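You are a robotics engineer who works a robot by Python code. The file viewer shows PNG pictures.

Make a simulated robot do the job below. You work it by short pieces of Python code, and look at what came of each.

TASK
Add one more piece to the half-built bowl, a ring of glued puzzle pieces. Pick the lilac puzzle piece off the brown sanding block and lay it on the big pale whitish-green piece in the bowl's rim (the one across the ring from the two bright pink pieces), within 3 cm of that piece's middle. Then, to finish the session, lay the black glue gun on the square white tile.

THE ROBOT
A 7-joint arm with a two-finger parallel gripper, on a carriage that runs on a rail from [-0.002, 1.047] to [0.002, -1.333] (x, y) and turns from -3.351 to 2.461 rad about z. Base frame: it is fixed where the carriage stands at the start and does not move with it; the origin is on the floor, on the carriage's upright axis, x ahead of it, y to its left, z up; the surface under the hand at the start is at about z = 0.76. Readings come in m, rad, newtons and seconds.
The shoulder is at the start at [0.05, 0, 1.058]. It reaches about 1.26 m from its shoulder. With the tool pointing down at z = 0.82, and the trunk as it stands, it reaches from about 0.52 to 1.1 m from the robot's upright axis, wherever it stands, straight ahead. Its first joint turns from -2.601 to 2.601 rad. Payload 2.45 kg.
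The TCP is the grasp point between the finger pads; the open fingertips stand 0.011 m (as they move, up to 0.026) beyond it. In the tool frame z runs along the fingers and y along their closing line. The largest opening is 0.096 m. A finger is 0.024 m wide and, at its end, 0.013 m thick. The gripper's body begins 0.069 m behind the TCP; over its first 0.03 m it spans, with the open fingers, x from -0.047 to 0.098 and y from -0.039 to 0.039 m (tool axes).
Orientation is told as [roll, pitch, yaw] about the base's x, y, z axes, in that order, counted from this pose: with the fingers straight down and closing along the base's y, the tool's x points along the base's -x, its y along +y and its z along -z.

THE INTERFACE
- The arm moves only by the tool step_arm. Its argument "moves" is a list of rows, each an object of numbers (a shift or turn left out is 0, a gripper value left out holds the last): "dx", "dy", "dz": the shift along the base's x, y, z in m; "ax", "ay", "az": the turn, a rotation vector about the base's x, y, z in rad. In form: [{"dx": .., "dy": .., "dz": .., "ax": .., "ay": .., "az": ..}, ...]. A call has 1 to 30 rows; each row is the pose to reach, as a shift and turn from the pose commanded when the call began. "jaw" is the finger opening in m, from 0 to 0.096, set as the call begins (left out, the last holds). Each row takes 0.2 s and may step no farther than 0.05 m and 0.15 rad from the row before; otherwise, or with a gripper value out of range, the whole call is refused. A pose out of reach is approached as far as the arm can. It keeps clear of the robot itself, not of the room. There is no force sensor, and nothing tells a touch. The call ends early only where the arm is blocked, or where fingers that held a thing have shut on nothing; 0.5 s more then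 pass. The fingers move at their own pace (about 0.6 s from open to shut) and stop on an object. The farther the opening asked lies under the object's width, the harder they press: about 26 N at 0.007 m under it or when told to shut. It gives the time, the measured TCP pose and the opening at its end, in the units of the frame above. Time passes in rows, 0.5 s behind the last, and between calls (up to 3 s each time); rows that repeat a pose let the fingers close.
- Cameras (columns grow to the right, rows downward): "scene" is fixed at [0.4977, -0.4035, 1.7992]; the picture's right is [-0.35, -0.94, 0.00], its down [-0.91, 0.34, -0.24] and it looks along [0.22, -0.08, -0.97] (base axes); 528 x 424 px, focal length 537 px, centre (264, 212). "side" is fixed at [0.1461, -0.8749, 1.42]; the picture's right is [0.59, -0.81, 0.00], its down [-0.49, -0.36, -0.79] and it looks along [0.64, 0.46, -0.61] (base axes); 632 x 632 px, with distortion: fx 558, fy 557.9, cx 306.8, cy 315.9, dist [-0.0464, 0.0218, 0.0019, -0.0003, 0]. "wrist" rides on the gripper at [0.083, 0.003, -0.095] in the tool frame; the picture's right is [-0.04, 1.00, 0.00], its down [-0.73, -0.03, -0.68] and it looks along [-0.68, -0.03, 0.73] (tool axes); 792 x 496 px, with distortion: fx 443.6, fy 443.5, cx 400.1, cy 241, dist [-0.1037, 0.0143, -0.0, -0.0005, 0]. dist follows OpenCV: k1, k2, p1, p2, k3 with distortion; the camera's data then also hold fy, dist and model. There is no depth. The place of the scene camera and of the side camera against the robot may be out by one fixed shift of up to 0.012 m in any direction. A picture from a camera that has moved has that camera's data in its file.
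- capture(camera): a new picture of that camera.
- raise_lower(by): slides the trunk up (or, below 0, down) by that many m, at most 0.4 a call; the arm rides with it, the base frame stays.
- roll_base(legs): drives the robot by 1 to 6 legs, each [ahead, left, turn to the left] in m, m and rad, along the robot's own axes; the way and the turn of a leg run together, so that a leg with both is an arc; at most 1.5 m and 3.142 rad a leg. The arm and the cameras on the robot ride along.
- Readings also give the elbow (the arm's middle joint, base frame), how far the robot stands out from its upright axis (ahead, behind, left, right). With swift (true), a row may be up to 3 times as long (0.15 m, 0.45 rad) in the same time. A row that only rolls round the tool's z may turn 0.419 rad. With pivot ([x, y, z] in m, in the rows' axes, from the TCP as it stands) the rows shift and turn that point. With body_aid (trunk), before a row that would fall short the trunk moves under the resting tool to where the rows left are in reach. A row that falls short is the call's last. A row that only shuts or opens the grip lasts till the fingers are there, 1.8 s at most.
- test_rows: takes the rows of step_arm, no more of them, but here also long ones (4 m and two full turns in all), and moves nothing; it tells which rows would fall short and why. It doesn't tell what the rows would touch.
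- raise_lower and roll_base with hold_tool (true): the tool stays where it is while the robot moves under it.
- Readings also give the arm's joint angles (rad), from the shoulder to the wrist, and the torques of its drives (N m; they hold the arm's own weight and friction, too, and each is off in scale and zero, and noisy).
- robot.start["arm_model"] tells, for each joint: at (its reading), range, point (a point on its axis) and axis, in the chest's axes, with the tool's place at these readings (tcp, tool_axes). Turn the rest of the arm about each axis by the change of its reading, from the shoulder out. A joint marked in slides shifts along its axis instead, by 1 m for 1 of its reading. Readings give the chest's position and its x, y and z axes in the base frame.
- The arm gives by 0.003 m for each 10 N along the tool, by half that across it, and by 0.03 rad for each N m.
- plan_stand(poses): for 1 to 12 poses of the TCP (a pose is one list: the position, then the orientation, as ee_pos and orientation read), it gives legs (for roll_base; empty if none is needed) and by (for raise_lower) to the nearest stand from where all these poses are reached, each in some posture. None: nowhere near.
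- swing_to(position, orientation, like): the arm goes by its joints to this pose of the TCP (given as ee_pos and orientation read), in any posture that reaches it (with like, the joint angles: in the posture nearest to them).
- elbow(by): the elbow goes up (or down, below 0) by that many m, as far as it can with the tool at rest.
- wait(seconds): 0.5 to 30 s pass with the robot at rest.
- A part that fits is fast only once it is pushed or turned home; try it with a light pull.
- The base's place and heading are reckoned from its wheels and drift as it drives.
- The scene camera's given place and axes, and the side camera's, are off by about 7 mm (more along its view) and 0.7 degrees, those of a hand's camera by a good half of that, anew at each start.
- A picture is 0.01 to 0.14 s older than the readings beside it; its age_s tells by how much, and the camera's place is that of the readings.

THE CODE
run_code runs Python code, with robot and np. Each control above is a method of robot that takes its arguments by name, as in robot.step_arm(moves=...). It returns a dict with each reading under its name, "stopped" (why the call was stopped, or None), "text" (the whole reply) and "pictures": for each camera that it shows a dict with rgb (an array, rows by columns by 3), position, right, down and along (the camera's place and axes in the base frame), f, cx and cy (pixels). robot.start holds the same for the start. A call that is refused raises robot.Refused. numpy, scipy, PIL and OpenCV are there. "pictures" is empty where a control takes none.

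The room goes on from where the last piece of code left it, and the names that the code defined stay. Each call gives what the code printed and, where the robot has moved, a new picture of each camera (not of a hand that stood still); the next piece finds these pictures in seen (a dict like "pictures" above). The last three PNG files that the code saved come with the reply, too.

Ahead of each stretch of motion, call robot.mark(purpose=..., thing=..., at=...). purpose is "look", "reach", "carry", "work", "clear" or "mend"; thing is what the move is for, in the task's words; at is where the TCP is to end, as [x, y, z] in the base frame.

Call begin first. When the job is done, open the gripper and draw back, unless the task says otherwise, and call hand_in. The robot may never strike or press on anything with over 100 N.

Request:
begin()

```text
The code runs in /workdir/runs/start0.
t: 0.0
ee_pos: [0.6584, 0.0399, 0.9916]
orientation: [0.0, 0.001, 0.0]
width: 0.0959
joint angles: [-0.065, 1.812, 0.084, 0.084, 0.0, -1.812, 0.066]
joint torques: [-0.77, 16.97, 8.2, 6.29, 0.03, -0.06, 0.06]
elbow: [0.5613, 0.0332, 1.1843]
trunk travel left (down, up): [-0.563, 0.147]
robot x, y, heading: [-0.0011, -0.0055, -0.002]
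stands out: [0.705, 0.267, 1.257, 1.543]
chest position: [-0.0001, 0.0004, 1.0574]
chest axes: [[1.0, 0.0, 0.0], [0.0, 1.0, 0.0], [0.0, 0.0, 1.0]]
at 0 s; pictures: scene, wrist, side
```

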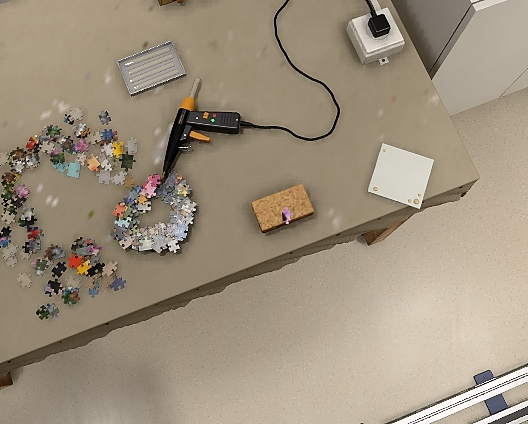

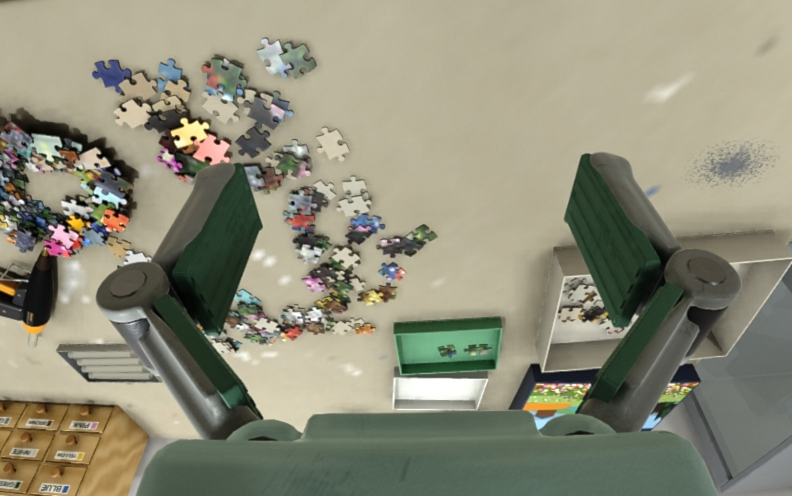

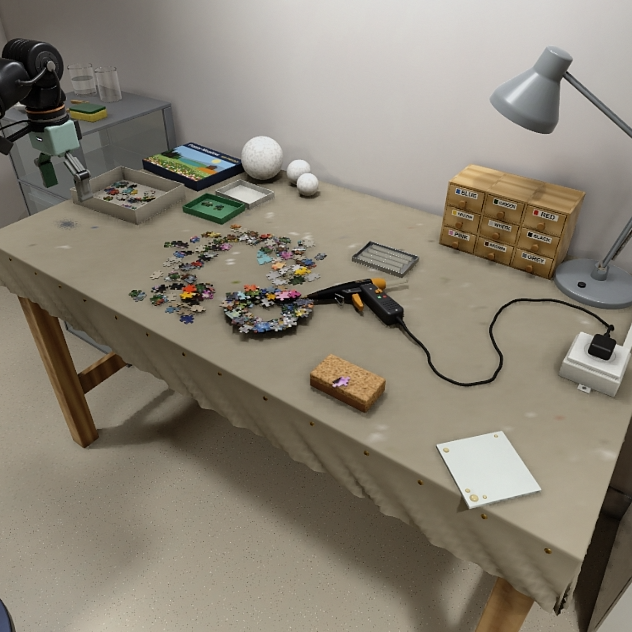

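```python
import cv2, json
from PIL import Image
print(robot.start.keys())
P=robot.start['pictures']
for k,v in P.items():
    print(k,{a:(b if a!='rgb' else b.shape) for a,b in v.items()})
print(robot.start['arm_model'])
def crop(pic,x0,y0,x1,y1,s,name):
    im=Image.fromarray(pic['rgb'][y0:y1,x0:x1]).resize(((x1-x0)*s,(y1-y0)*s),Image.BICUBIC); im.save(name)
crop(P['scene'],100,60,340,270,5,'a.png')
crop(P['side'],200,250,440,430,5,'b.png')
crop(P['wrist'],0,80,200,360,4,'c.png')
```

```text
dict_keys(['stopped', 'text', 't', 'ee_pos', 'orientation', 'width', 'joint angles', 'joint torques', 'elbow', 'trunk travel left (down, up)', 'robot x, y, heading', 'stands out', 'chest position', 'chest axes', 'pictures', 'arm_model'])
scene {'position': array([ 0.4977, -0.4035,  1.7992]), 'right': array([-0.3493, -0.937 ,  0.    ]), 'down': array([-0.9098,  0.3391, -0.2392]), 'along': array([ 0.2241, -0.0835, -0.971 ]), 'f': 537.4, 'cx': 264.0, 'cy': 212.0, 'age_s': 0.069, 'rgb': (424, 528, 3)}
wrist {'position': array([0.5752, 0.0419, 1.0876]), 'right': array([ 0.04  ,  0.9992, -0.0026]), 'down': array([ 0.7337, -0.0276,  0.679 ]), 'along': array([ 0.6783, -0.0291, -0.7342]), 'f': 443.6, 'cx': 400.1, 'cy': 241.0, 'fy': 443.5, 'dist': array([-0.1037,  0.0143, -0.    , -0.0005,  0.    ]), 'model': 'radial', 'age_s': 0.036, 'rgb': (496, 792, 3)}
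side {'position': array([ 0.1461, -0.8749,  1.42  ]), 'right': array([ 0.5861, -0.8102,  0.    ]), 'down': array([-0.4947, -0.3579, -0.7919]), 'along': array([ 0.6416,  0.4642, -0.6106]), 'f': 558.0, 'cx': 306.8, 'cy': 315.9, 'fy': 557.9, 'dist': array([-0.0464,  0.0218,  0.0019, -0.0003,  0.    ]), 'model': 'radial', 'age_s': 0.118, 'rgb': (632, 632, 3)}
{'at': [-0.06528, 1.8113, 0.08378, 0.08378, 0.0, -1.81113, 0.0658], 'range': [[-2.56563, 2.56563], [0.66323, 2.40855], [0.0, 0.29671], [0.0, 0.29671], [-2.86234, 2.86234], [-2.00713, 2.00713], [-3.00197, 3.00197]], 'point': [[0.05, 0.0, -0.13], [0.05, 0.0, 0.0], [0.4607, 0.0269, 0.1009], [0.5613, 0.0335, 0.1256], [0.5613, 0.0335, 0.1256], [0.6582, 0.0398, 0.1494], [0.6583, 0.0398, 0.0844]], 'axis': [[0.0, 0.0, -1.0], [0.0653, -0.9979, 0.0], [0.9692, 0.0634, 0.2381], [0.9692, 0.0634, 0.2381], [0.9692, 0.0634, 0.2381], [0.0653, -0.9979, 0.0], [0.0002, 0.0001, -1.0]], 'slides': [False, False, True, True, False, False, False], 'tcp': [0.6583, 0.0398, -0.0672], 'tool_axes': [[-1.0, 0.0005, -0.0002], [0.0005, 1.0, 0.0001], [0.0002, 0.0001, -1.0]]}
at 0 s; pictures: a.png, b.png, c.png
```

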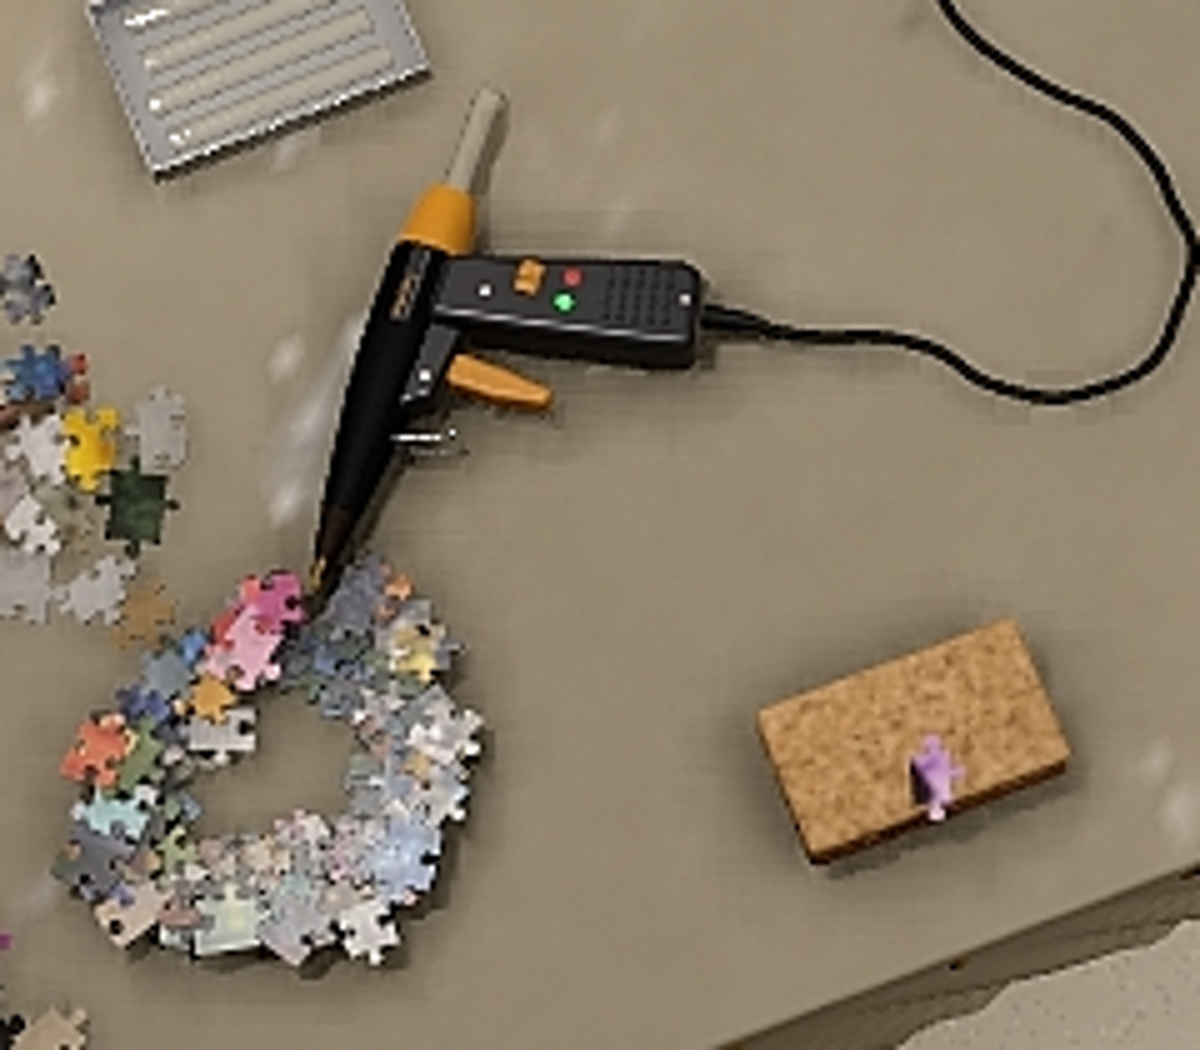

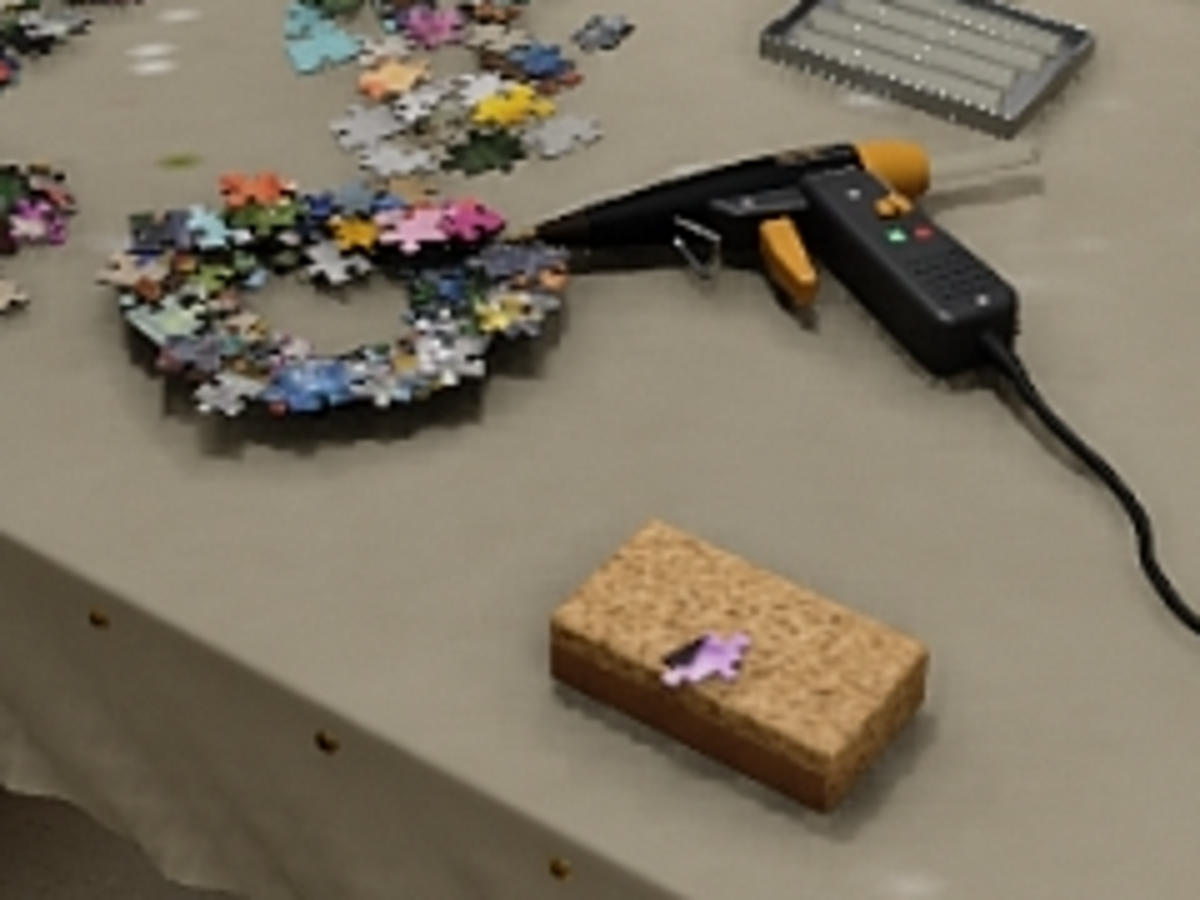

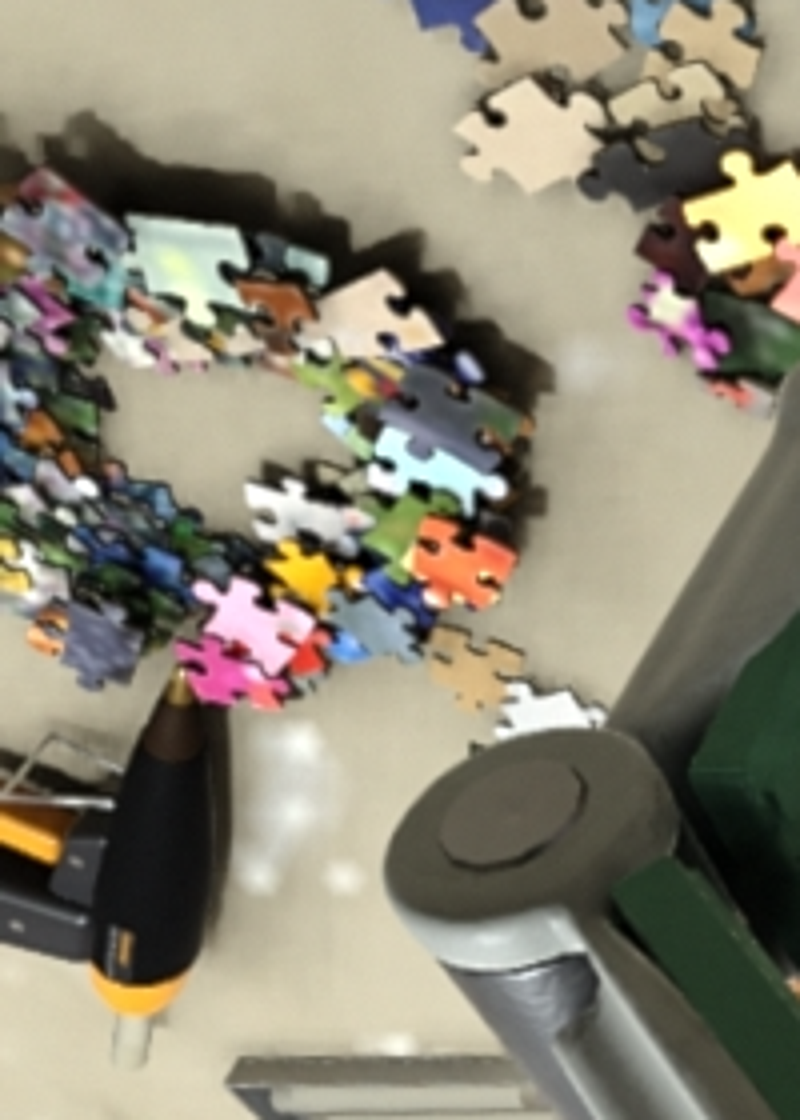

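```python
def Kd(p):
    K=np.array([[p['f'],0,p['cx']],[0,p.get('fy',p['f']),p['cy']],[0,0,1.]])
    return K,np.array(p.get('dist',np.zeros(5)),float)
def Rm(p): return np.array([p['right'],p['down'],p['along']])
def ray(p,u,v):
    K,d=Kd(p); x=cv2.undistortPoints(np.array([[[u,v]]],float),K,d)[0,0]
    r=Rm(p).T@np.array([x[0],x[1],1]); return np.array(p['position']),r/np.linalg.norm(r)
def onz(p,u,v,z):
    o,r=ray(p,u,v); return o+r*(z-o[2])/r[2]
def proj(p,X):
    K,d=Kd(p); X=np.atleast_2d(X).astype(float); c=(X-p['position'])@Rm(p).T
    return cv2.projectPoints(c,np.zeros(3),np.zeros(3),K,d)[0].reshape(-1,2)
def tri(*obs):
    A=np.zeros((3,3));b=np.zeros(3);rs=[]
    for p,u,v in obs:
        o,r=ray(p,u,v);M=np.eye(3)-np.outer(r,r);A+=M;b+=M@o;rs.append((o,M))
    X=np.linalg.solve(A,b); return X.round(4),[round(float(np.linalg.norm(M@(X-o))),4) for o,M in rs]
def crop(pic,x0,y0,x1,y1,s,name):
    im=Image.fromarray(pic['rgb'][y0:y1,x0:x1]).resize(((x1-x0)*s,(y1-y0)*s),Image.BICUBIC); im.save(name)
S,D,W=P['scene'],P['side'],P['wrist']
a=lambda x,y:(S,100+(x+.5)/5-.5,60+(y+.5)/5-.5)
b=lambda x,y:(D,200+(x+.5)/5-.5,250+(y+.5)/5-.5)
c=lambda x,y:(W,0+(x+.5)/4-.5,80+(y+.5)/4-.5)
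print('block corners')
print(tri(a(757,715),b(657,520)))
print(tri(a(1012,619),b(929,650)))
print(tri(a(1070,750),b(833,759)))
print(tri(a(812,850),b(552,617)))
print('piece',tri(a(934,778),b(710,659)))
print('target',tri(a(229,920),b(170,320),c(185,262)),tri(a(229,920),b(170,320)))
print('pink',tri(a(250,648),b(412,229),c(252,620)))
print('red',tri(a(100,750),b(254,188),c(463,560)))
print('gun green',tri(a(564,301),b(897,236)),'red',tri(a(572,277),b(923,233)))
print('gun screw',tri(a(685,299),b(982,301)),tri(a(485,290),b(853,193)))
print('nozzle',tri(a(316,580),b(515,236),c(180,680)))
print('trigger end',tri(a(548,399),b(805,297)))
print('stick',tri(a(492,94),b(1038,155),c(130,1060)))
crop(S,350,125,450,225,8,'a.png');crop(D,420,415,560,525,8,'b.png');crop(S,240,170,330,250,12,'c.png')
```

```text
block corners
(array([ 0.7644, -0.4766,  0.7693]), [0.0028, 0.0028])
(array([ 0.7661, -0.5858,  0.767 ]), [0.0021, 0.0021])
(array([ 0.7066, -0.5864,  0.7665]), [0.0004, 0.0004])
(array([ 0.7042, -0.4766,  0.7696]), [0.001, 0.001])
piece (array([ 0.7145, -0.5321,  0.7731]), [0.0019, 0.0019])
target (array([ 0.7478, -0.2627,  0.7766]), [0.0102, 0.0046, 0.0083]) (array([ 0.7598, -0.2534,  0.7611]), [0.0014, 0.0014])
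pink (array([ 0.8476, -0.3035,  0.7784]), [0.0108, 0.0037, 0.0087])
red (array([ 0.8299, -0.2357,  0.7794]), [0.0094, 0.0035, 0.0079])
gun green (array([ 0.9556, -0.4625,  0.7747]), [0.0028, 0.0028]) red (array([ 0.965 , -0.4692,  0.7736]), [0.0028, 0.0028])
gun screw (array([ 0.9398, -0.5095,  0.7729]), [0.0028, 0.0028]) (array([ 0.9711, -0.4335,  0.775 ]), [0.0024, 0.0024])
nozzle (array([ 0.8672, -0.3377,  0.7777]), [0.0108, 0.0049, 0.0083])
trigger end (array([ 0.9243, -0.442 ,  0.755 ]), [0.0013, 0.0013])
stick (array([ 1.0449, -0.4748,  0.7749]), [0.0137, 0.0068, 0.009])
at 0 s; pictures: a.png, b.png, c.png
```

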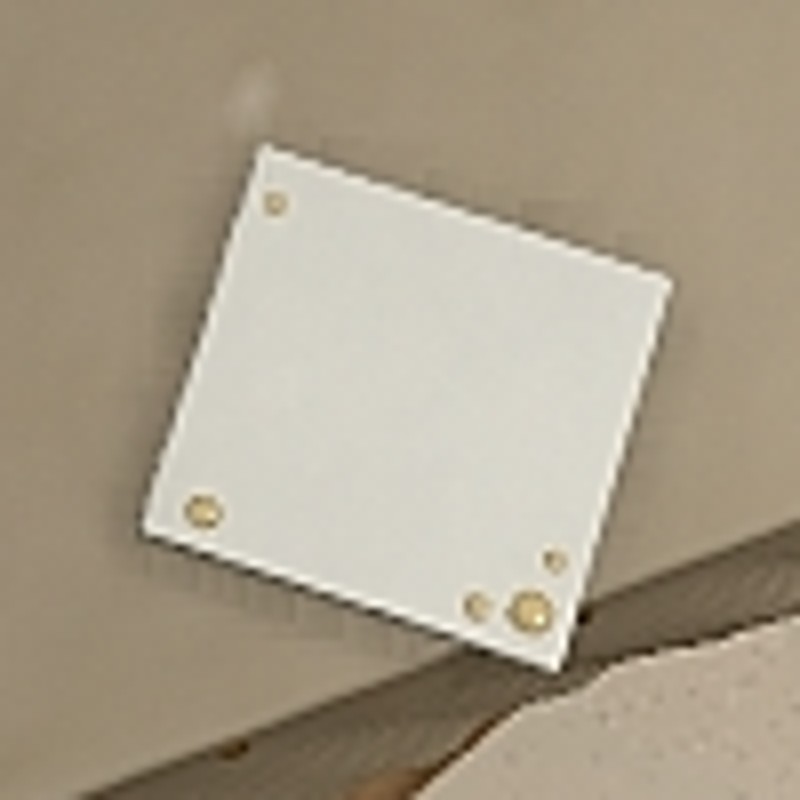

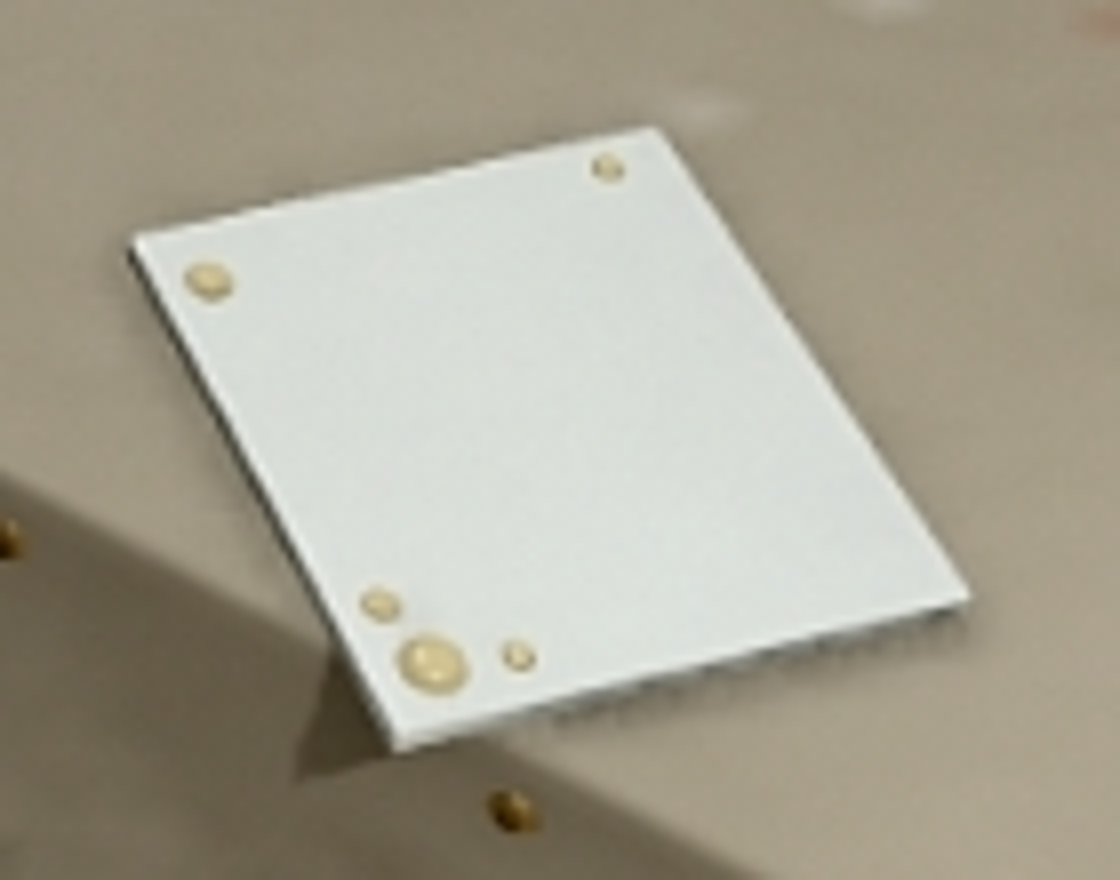

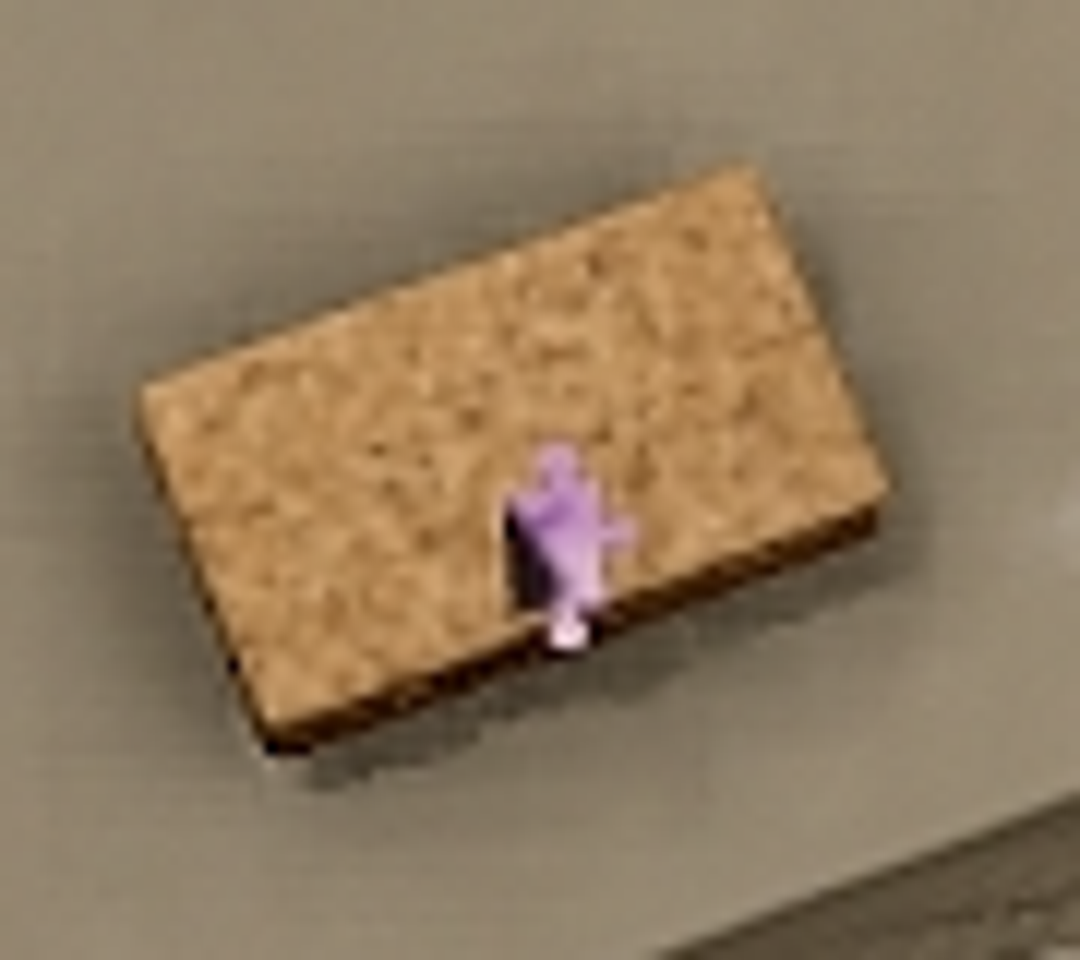

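```python
def mk(p,x0,y0,s): return lambda x,y:(p,x0+(x+.5)/s-.5,y0+(y+.5)/s-.5)
a2=mk(S,350,125,8);b2=mk(D,420,415,8);a3=mk(S,240,170,12)
T=[tri(a2(262,143),b2(655,125)),tri(a2(674,282),b2(972,596)),tri(a2(560,673),b2(395,748)),tri(a2(140,530),b2(131,237))]
for t in T: print(t)
print(tri(a2(530,611),b2(432,664)),tri(a2(203,511),b2(208,281)),tri(a2(275,203),b2(607,167)))
Tc=np.mean([t[0] for t in T],0);print(Tc)
for q in [(556,445),(568,650),(635,528),(503,500),(515,612)]:
    print(onz(*a3(*q),0.77).round(4))
print(robot.plan_stand(poses=[[0.715,-0.532,0.80,0,0,-0.29],[0.755,-0.255,0.81,0,0,-0.29],[0.965,-0.44,0.775,0,0,-0.6],[Tc[0],Tc[1],0.78,0,0,-0.6],[0.965,-0.44,0.9,0,0,-0.6]])['text'])
crop(D,0,90,130,230,8,'a.png'); crop(S,230,0,440,160,5,'b.png'); crop(D,380,260,632,420,5,'c.png')
```

```text
(array([ 0.797 , -0.7806,  0.7425]), [0.0022, 0.0022])
(array([ 0.7248, -0.8663,  0.7416]), [0.0027, 0.0027])
(array([ 0.6391, -0.7949,  0.7386]), [0.0012, 0.0012])
(array([ 0.7109, -0.7087,  0.7431]), [0.0018, 0.0018])
(array([ 0.6564, -0.7936,  0.7415]), [0.0014, 0.0014]) (array([ 0.7097, -0.7255,  0.7434]), [0.0016, 0.0016]) (array([ 0.7803, -0.7768,  0.7433]), [0.0022, 0.0022])
[ 0.71795  -0.787625  0.74145 ]
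[ 0.7304 -0.5364  0.77  ]
[ 0.6974 -0.5258  0.77  ]
[ 0.7127 -0.5435  0.77  ]
[ 0.7247 -0.5248  0.77  ]
[ 0.7064 -0.5199  0.77  ]
legs: [[0.0004, -0.2986, 0.0]]
by: 0.0
at 0 s; pictures: scene, wrist, side, a.png, b.png, c.png
```

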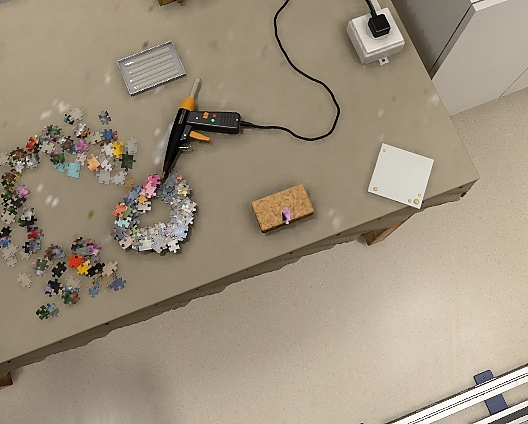

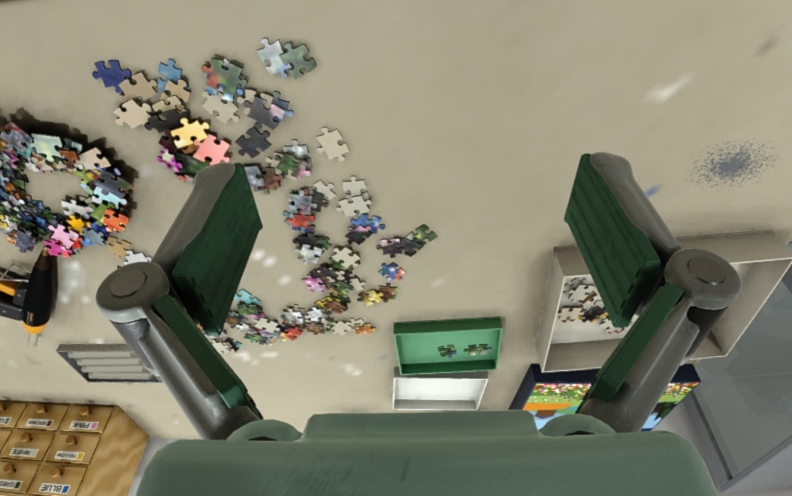

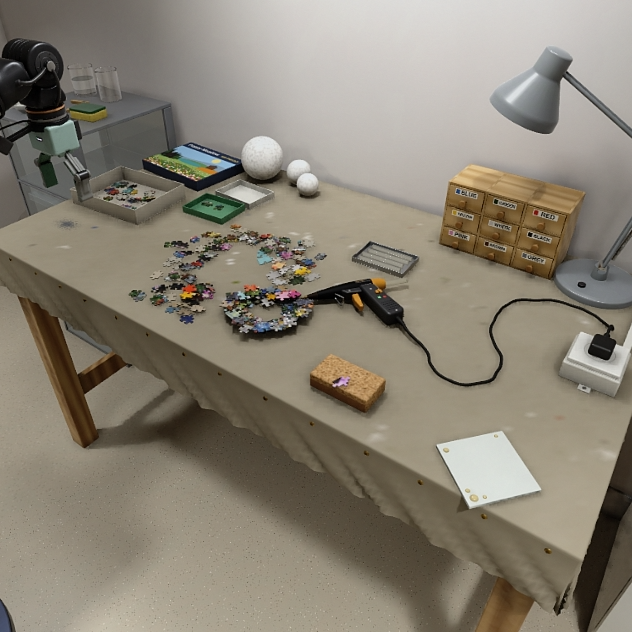

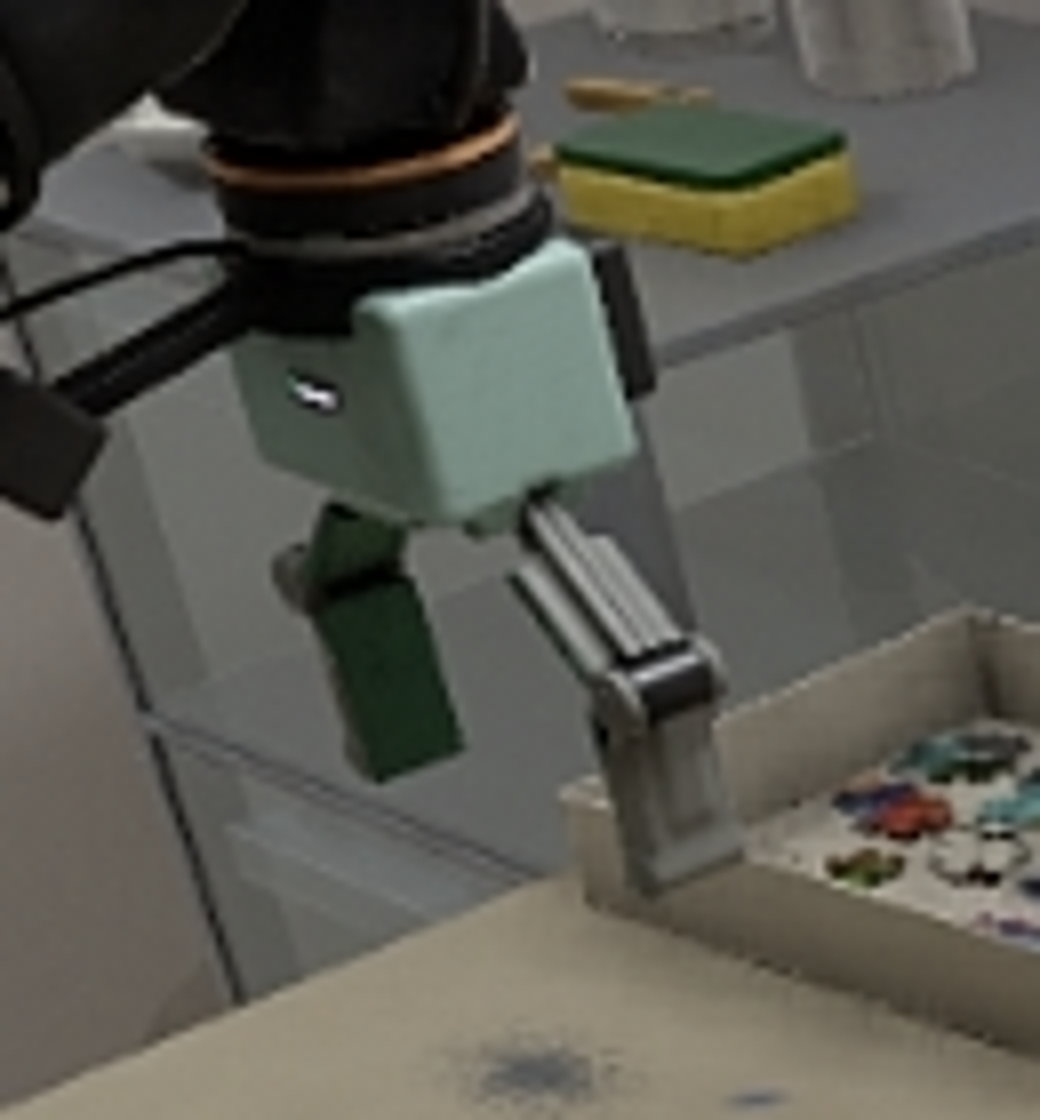

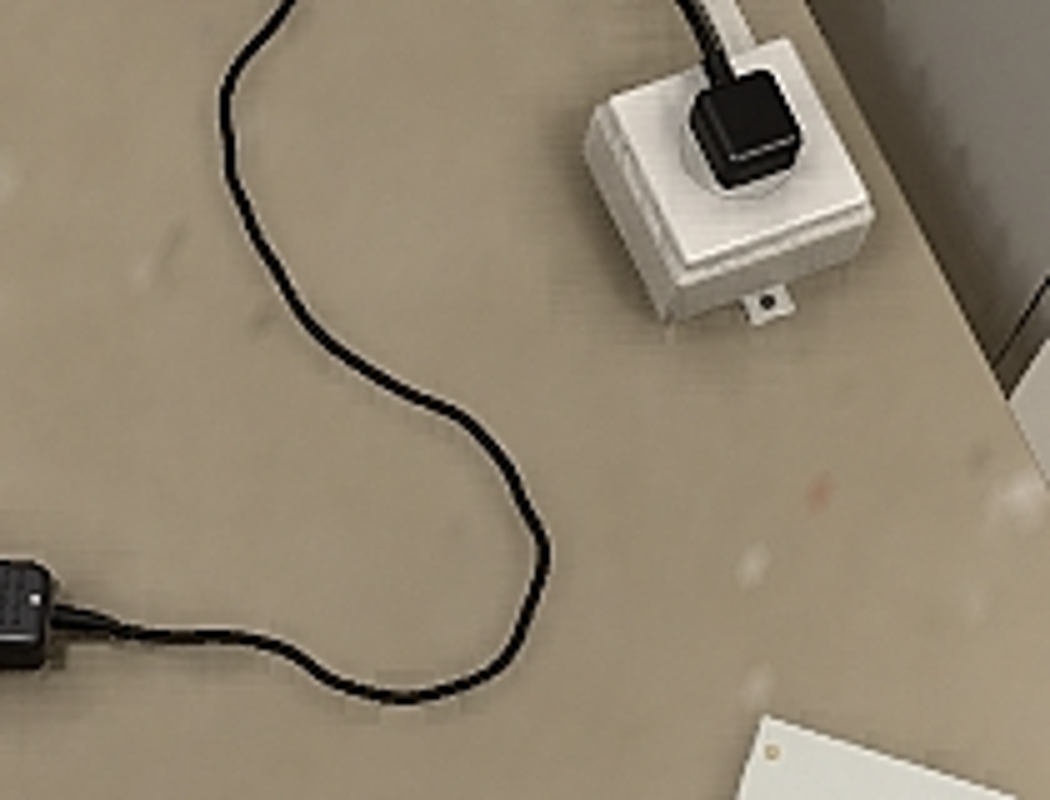

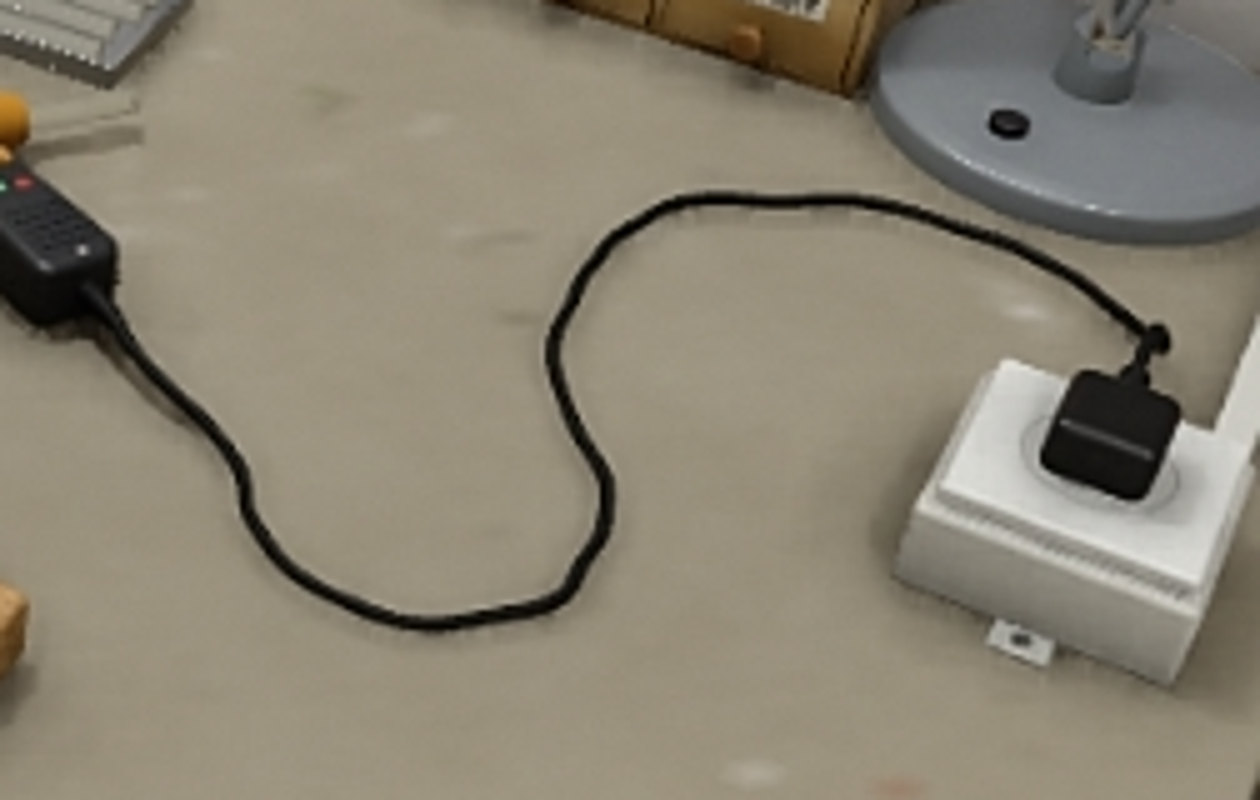

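```python
views=[dict(W=W,ee=robot.start['ee_pos'],ori=robot.start['orientation'],width=robot.start['width'],D=D,S=S)]
robot.mark(purpose='reach',thing='lilac puzzle piece',at=[0.658,-0.26,0.992])
r=robot.roll_base(legs=[[0.0004,-0.30,0.0]])
print(r['text'])
def snap(r):
    pics=r['pictures']
    g=lambda n: pics[n] if n in pics else robot.capture(camera=n)['pictures'][n]
    v=dict(W=robot.capture(camera='wrist')['pictures']['wrist'],D=g('side'),S=g('scene'),ee=r['ee_pos'],ori=r['orientation'],width=r['width'],r=r)
    views.append(v);return v
v=snap(r)
print({k:x for k,x in v['W'].items() if k!='rgb'})
```

```text
t: 2.2
ee_pos: [0.657, -0.2591, 0.9896]
orientation: [0.0, 0.002, 0.003]
width: 0.0959
joint angles: [-0.065, 1.812, 0.084, 0.084, 0.0, -1.812, 0.066]
joint torques: [-0.81, 16.84, 8.39, 6.26, 0.06, -0.03, 0.05]
elbow: [0.5611, -0.2633, 1.1866]
trunk travel left (down, up): [-0.563, 0.147]
robot x, y, heading: [0.0018, -0.2987, 0.005]
stands out: [0.705, 0.267, 1.558, 1.242]
chest position: [0.001, -0.3001, 1.0583]
chest axes: [[1.0, 0.0033, 0.0], [-0.0033, 1.0, 0.0001], [0.0, -0.0001, 1.0]]
{'position': array([ 0.5776, -0.2569,  1.0852]), 'right': array([0.0361, 0.9993, 0.0015]), 'down': array([ 0.7339, -0.0275,  0.6787]), 'along': array([ 0.6782, -0.0235, -0.7344]), 'f': 443.6, 'cx': 400.1, 'cy': 241.0, 'fy': 443.5, 'dist': array([-0.1037,  0.0143, -0.    , -0.0005,  0.    ]), 'model': 'radial', 'age_s': 0.049}
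at 2 s; pictures: scene, wrist, side
```

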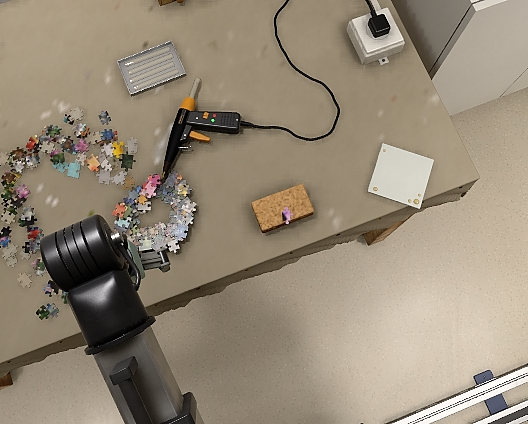

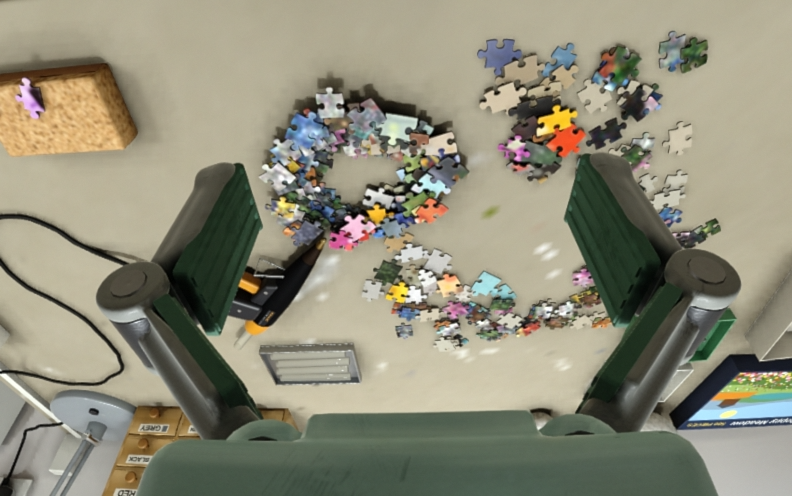

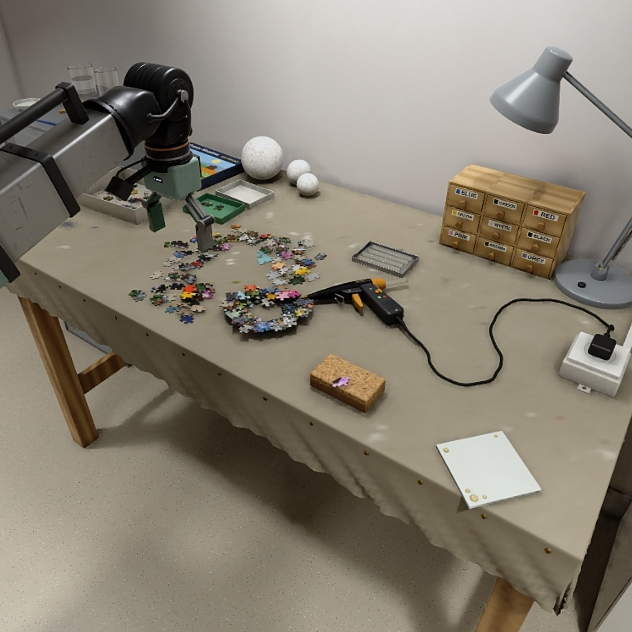

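```python
W1=views[1]['W']
crop(W1,250,70,480,260,5,'a.png'); crop(W1,0,45,150,170,7,'b.png')
w1=mk(W1,250,70,5)
print('target',tri(c(185,262),(W1,398.5,127)))
print('pink',tri(c(252,620),(W1,358,227)))
print('red',tri(c(463,560),(W1,431,210)))
print('loose',tri((W,332,144),(W1,679,137)),tri((W,111,74),(W1,499,54)))
print('piece',tri((W1,30,97),a(934,778)),tri((W1,30,97),b(710,659)))
crop(W1,370,100,440,160,14,'c.png')
```

```text
target (array([ 0.7399, -0.2636,  0.78  ]), [0.0012, 0.0012])
pink (array([ 0.8379, -0.304 ,  0.7817]), [0.001, 0.001])
red (array([ 0.8223, -0.2382,  0.7803]), [0.0006, 0.0006])
loose (array([ 0.7655, -0.0241,  0.7594]), [0.0005, 0.0005]) (array([ 0.6923, -0.1888,  0.7619]), [0.0014, 0.0014])
piece (array([ 0.6998, -0.5293,  0.797 ]), [0.0083, 0.0083]) (array([ 0.6984, -0.5412,  0.788 ]), [0.0037, 0.0037])
at 2 s; pictures: a.png, b.png, c.png
```

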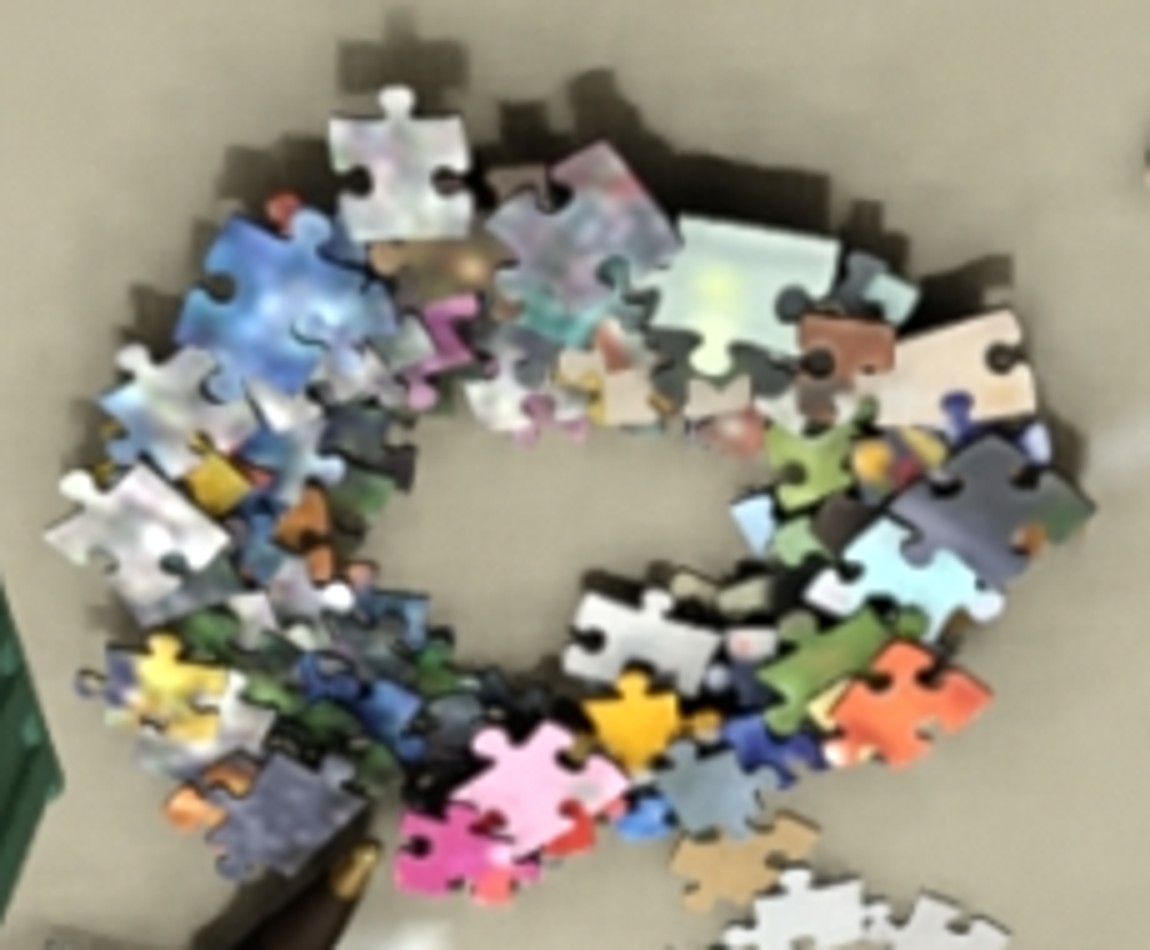

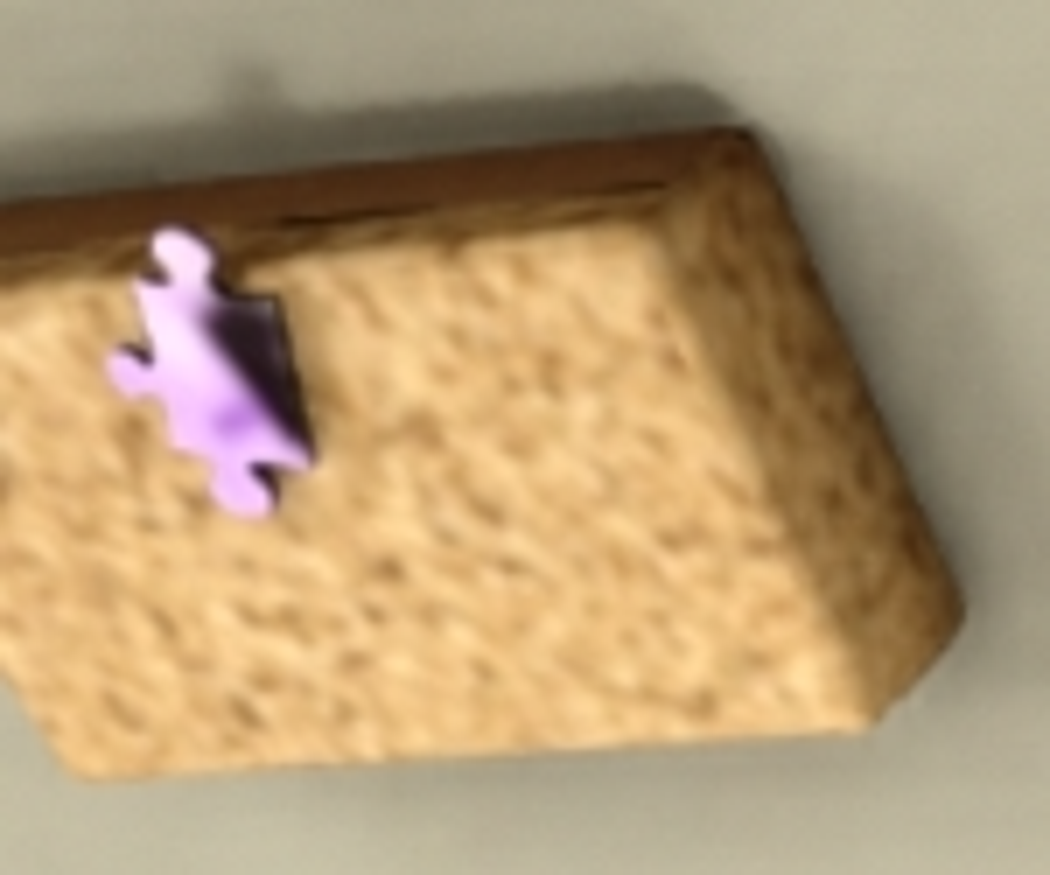

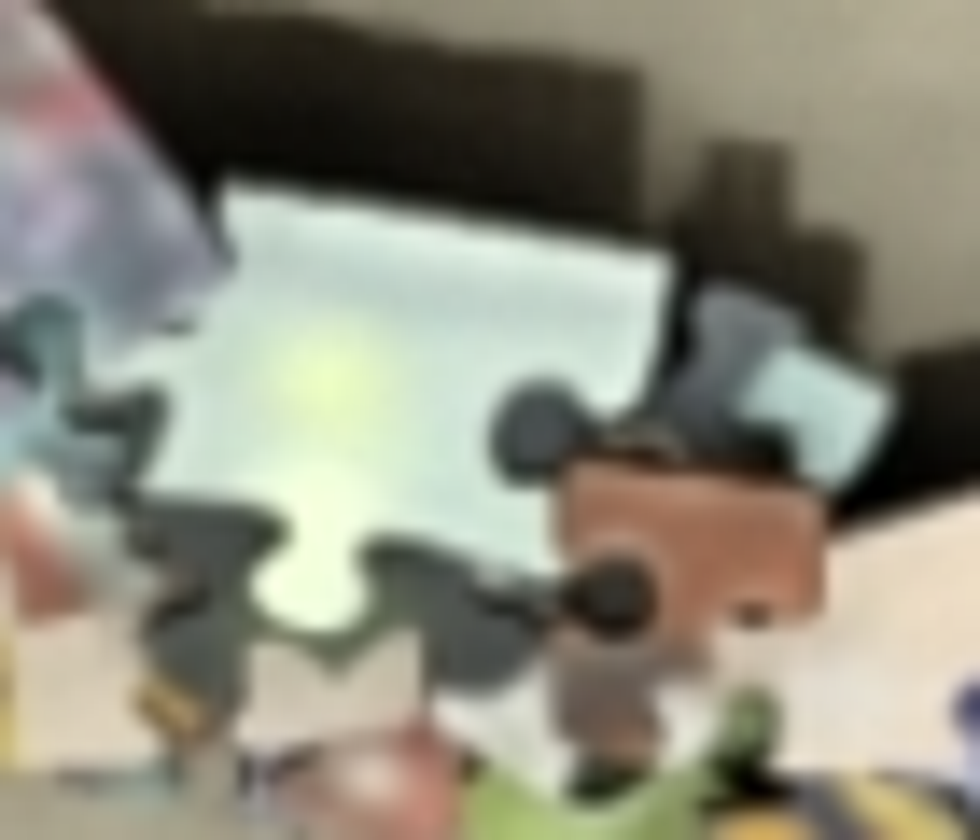

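```python
from scipy.spatial.transform import Rotation as Rot, Slerp
R0=np.diag([-1.,1,-1])
cmd=dict(p=np.array([0.6585,-0.2590,0.9902]),R=Rot.from_euler('xyz',[0,0.001,0.003]))
def E(r,p,y): return Rot.from_euler('xyz',[r,p,y])
def rows_from(poses):
    out=[]
    for p,R in poses:
        d=p-cmd['p'];w=(R*cmd['R'].inv()).as_rotvec()
        out.append(dict(dx=float(d[0]),dy=float(d[1]),dz=float(d[2]),ax=float(w[0]),ay=float(w[1]),az=float(w[2])))
    return out
def path(ctrl,R1,n,ease=True):
    # bezier through control points from the commanded pose
    pts=np.array([cmd['p']]+[np.array(x,float) for x in ctrl])
    def bz(t):
        q=pts.copy()
        while len(q)>1:q=q[:-1]*(1-t)+q[1:]*t
        return q[0]
    ts=np.linspace(0,1,300);Q=np.array([bz(t) for t in ts]);L=np.r_[0,np.cumsum(np.linalg.norm(np.diff(Q,axis=0),axis=1))]
    sl=Slerp([0,1],Rot.concatenate([cmd['R'],R1]));out=[]
    for i in range(1,n+1):
        s=i/n
        if ease:s=0.35*s+0.65*(3*s*s-2*s**3)
        s=min(s,1.0)
        t=np.interp(s*L[-1],L,ts) if L[-1]>1e-9 else s
        out.append((bz(t),sl(s)))
    return out
def go(poses,jaw=None):
    kw=dict(moves=rows_from(poses))
    if jaw is not None: kw['jaw']=jaw
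    r=robot.step_arm(**kw)
    cmd['p'],cmd['R']=poses[-1][0].copy(),poses[-1][1]
    print(r['text']);print('stopped',r['stopped'],'cmd',cmd['p'].round(4),cmd['R'].as_euler('xyz').round(3))
    v=snap(r);v['cmd']=(cmd['p'].copy(),cmd['R']);return v
views[1]['cmd']=(cmd['p'].copy(),cmd['R'])
ps=path([[0.685,-0.50,0.96],[0.695,-0.541,0.87]],E(0,0,-0.29),10)
print(robot.test_rows(moves=rows_from(ps))['text'])
robot.mark(purpose='reach',thing='lilac puzzle piece',at=[0.695,-0.541,0.87])
v=go(ps,jaw=0.034)
```

```text
every row is in reach
t: 4.8
ee_pos: [0.6937, -0.5418, 0.8707]
orientation: [0.004, -0.001, -0.289]
width: 0.0337
joint angles: [0.361, 1.613, 0.113, 0.113, 0.003, -1.614, -0.068]
joint torques: [-1.18, 19.21, 1.79, 1.91, -0.04, 0.06, 0.08]
elbow: [0.5994, -0.505, 1.0798]
joints allow a turn about the tool's z of: [2.967, -2.793]
trunk travel left (down, up): [-0.563, 0.147]
robot x, y, heading: [0.0031, -0.3031, 0.003]
stands out: [0.743, 0.267, 1.559, 1.242]
chest position: [0.0002, -0.3026, 1.0585]
chest axes: [[1.0, 0.0033, 0.0], [-0.0033, 1.0, 0.0], [0.0, 0.0, 1.0]]
stopped None cmd [ 0.695 -0.541  0.87 ] [ 0.    0.   -0.29]
at 5 s; pictures: scene, wrist, side
```

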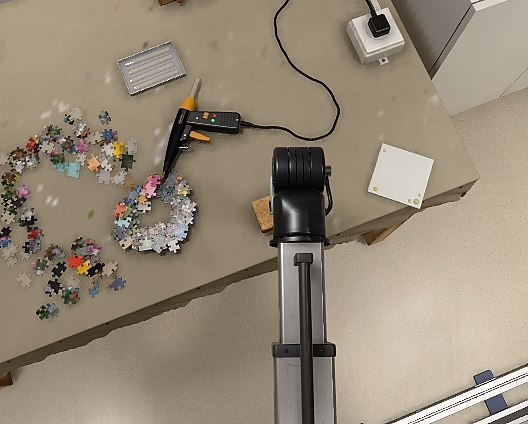

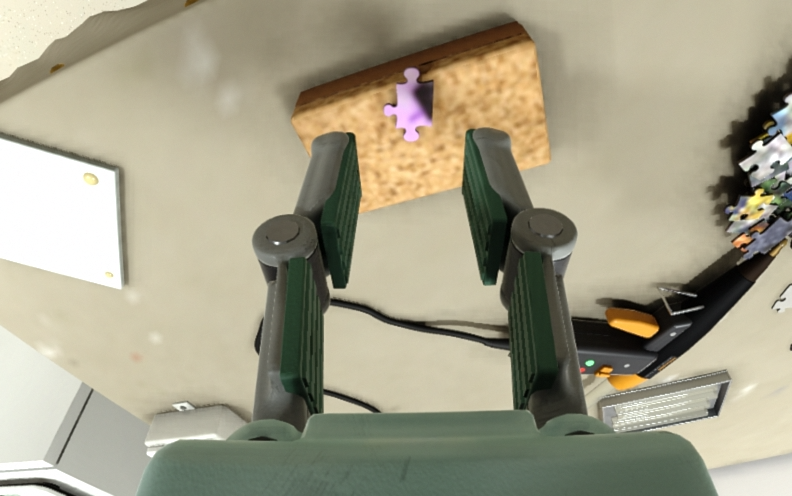

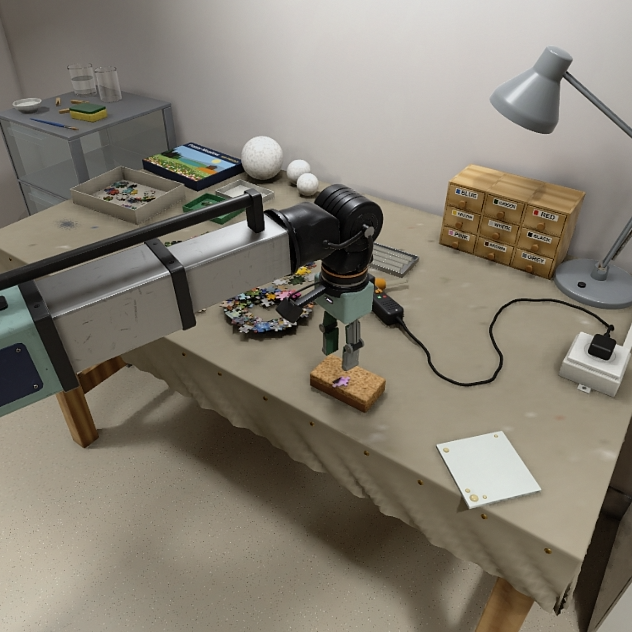

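```python
W2=views[2]['W'];D2=views[2]['D']
print({k:x for k,x in W2.items() if k!='rgb'})
crop(W2,300,50,530,190,6,'a.png');crop(D2,300,320,400,420,10,'b.png')
im=np.hstack([W1['rgb'][140:350,160:280],W1['rgb'][140:350,550:680]]);Image.fromarray(im).resize((250*5,210*5),Image.BICUBIC).save('c.png')
```

```text
{'position': array([ 0.6165, -0.5169,  0.9651]), 'right': array([0.3252, 0.9456, 0.0018]), 'down': array([ 0.6939, -0.2399,  0.6789]), 'along': array([ 0.6424, -0.2196, -0.7342]), 'f': 443.6, 'cx': 400.1, 'cy': 241.0, 'fy': 443.5, 'dist': array([-0.1037,  0.0143, -0.    , -0.0005,  0.    ]), 'model': 'radial', 'age_s': 0.021}
at 5 s; pictures: a.png, b.png, c.png
```

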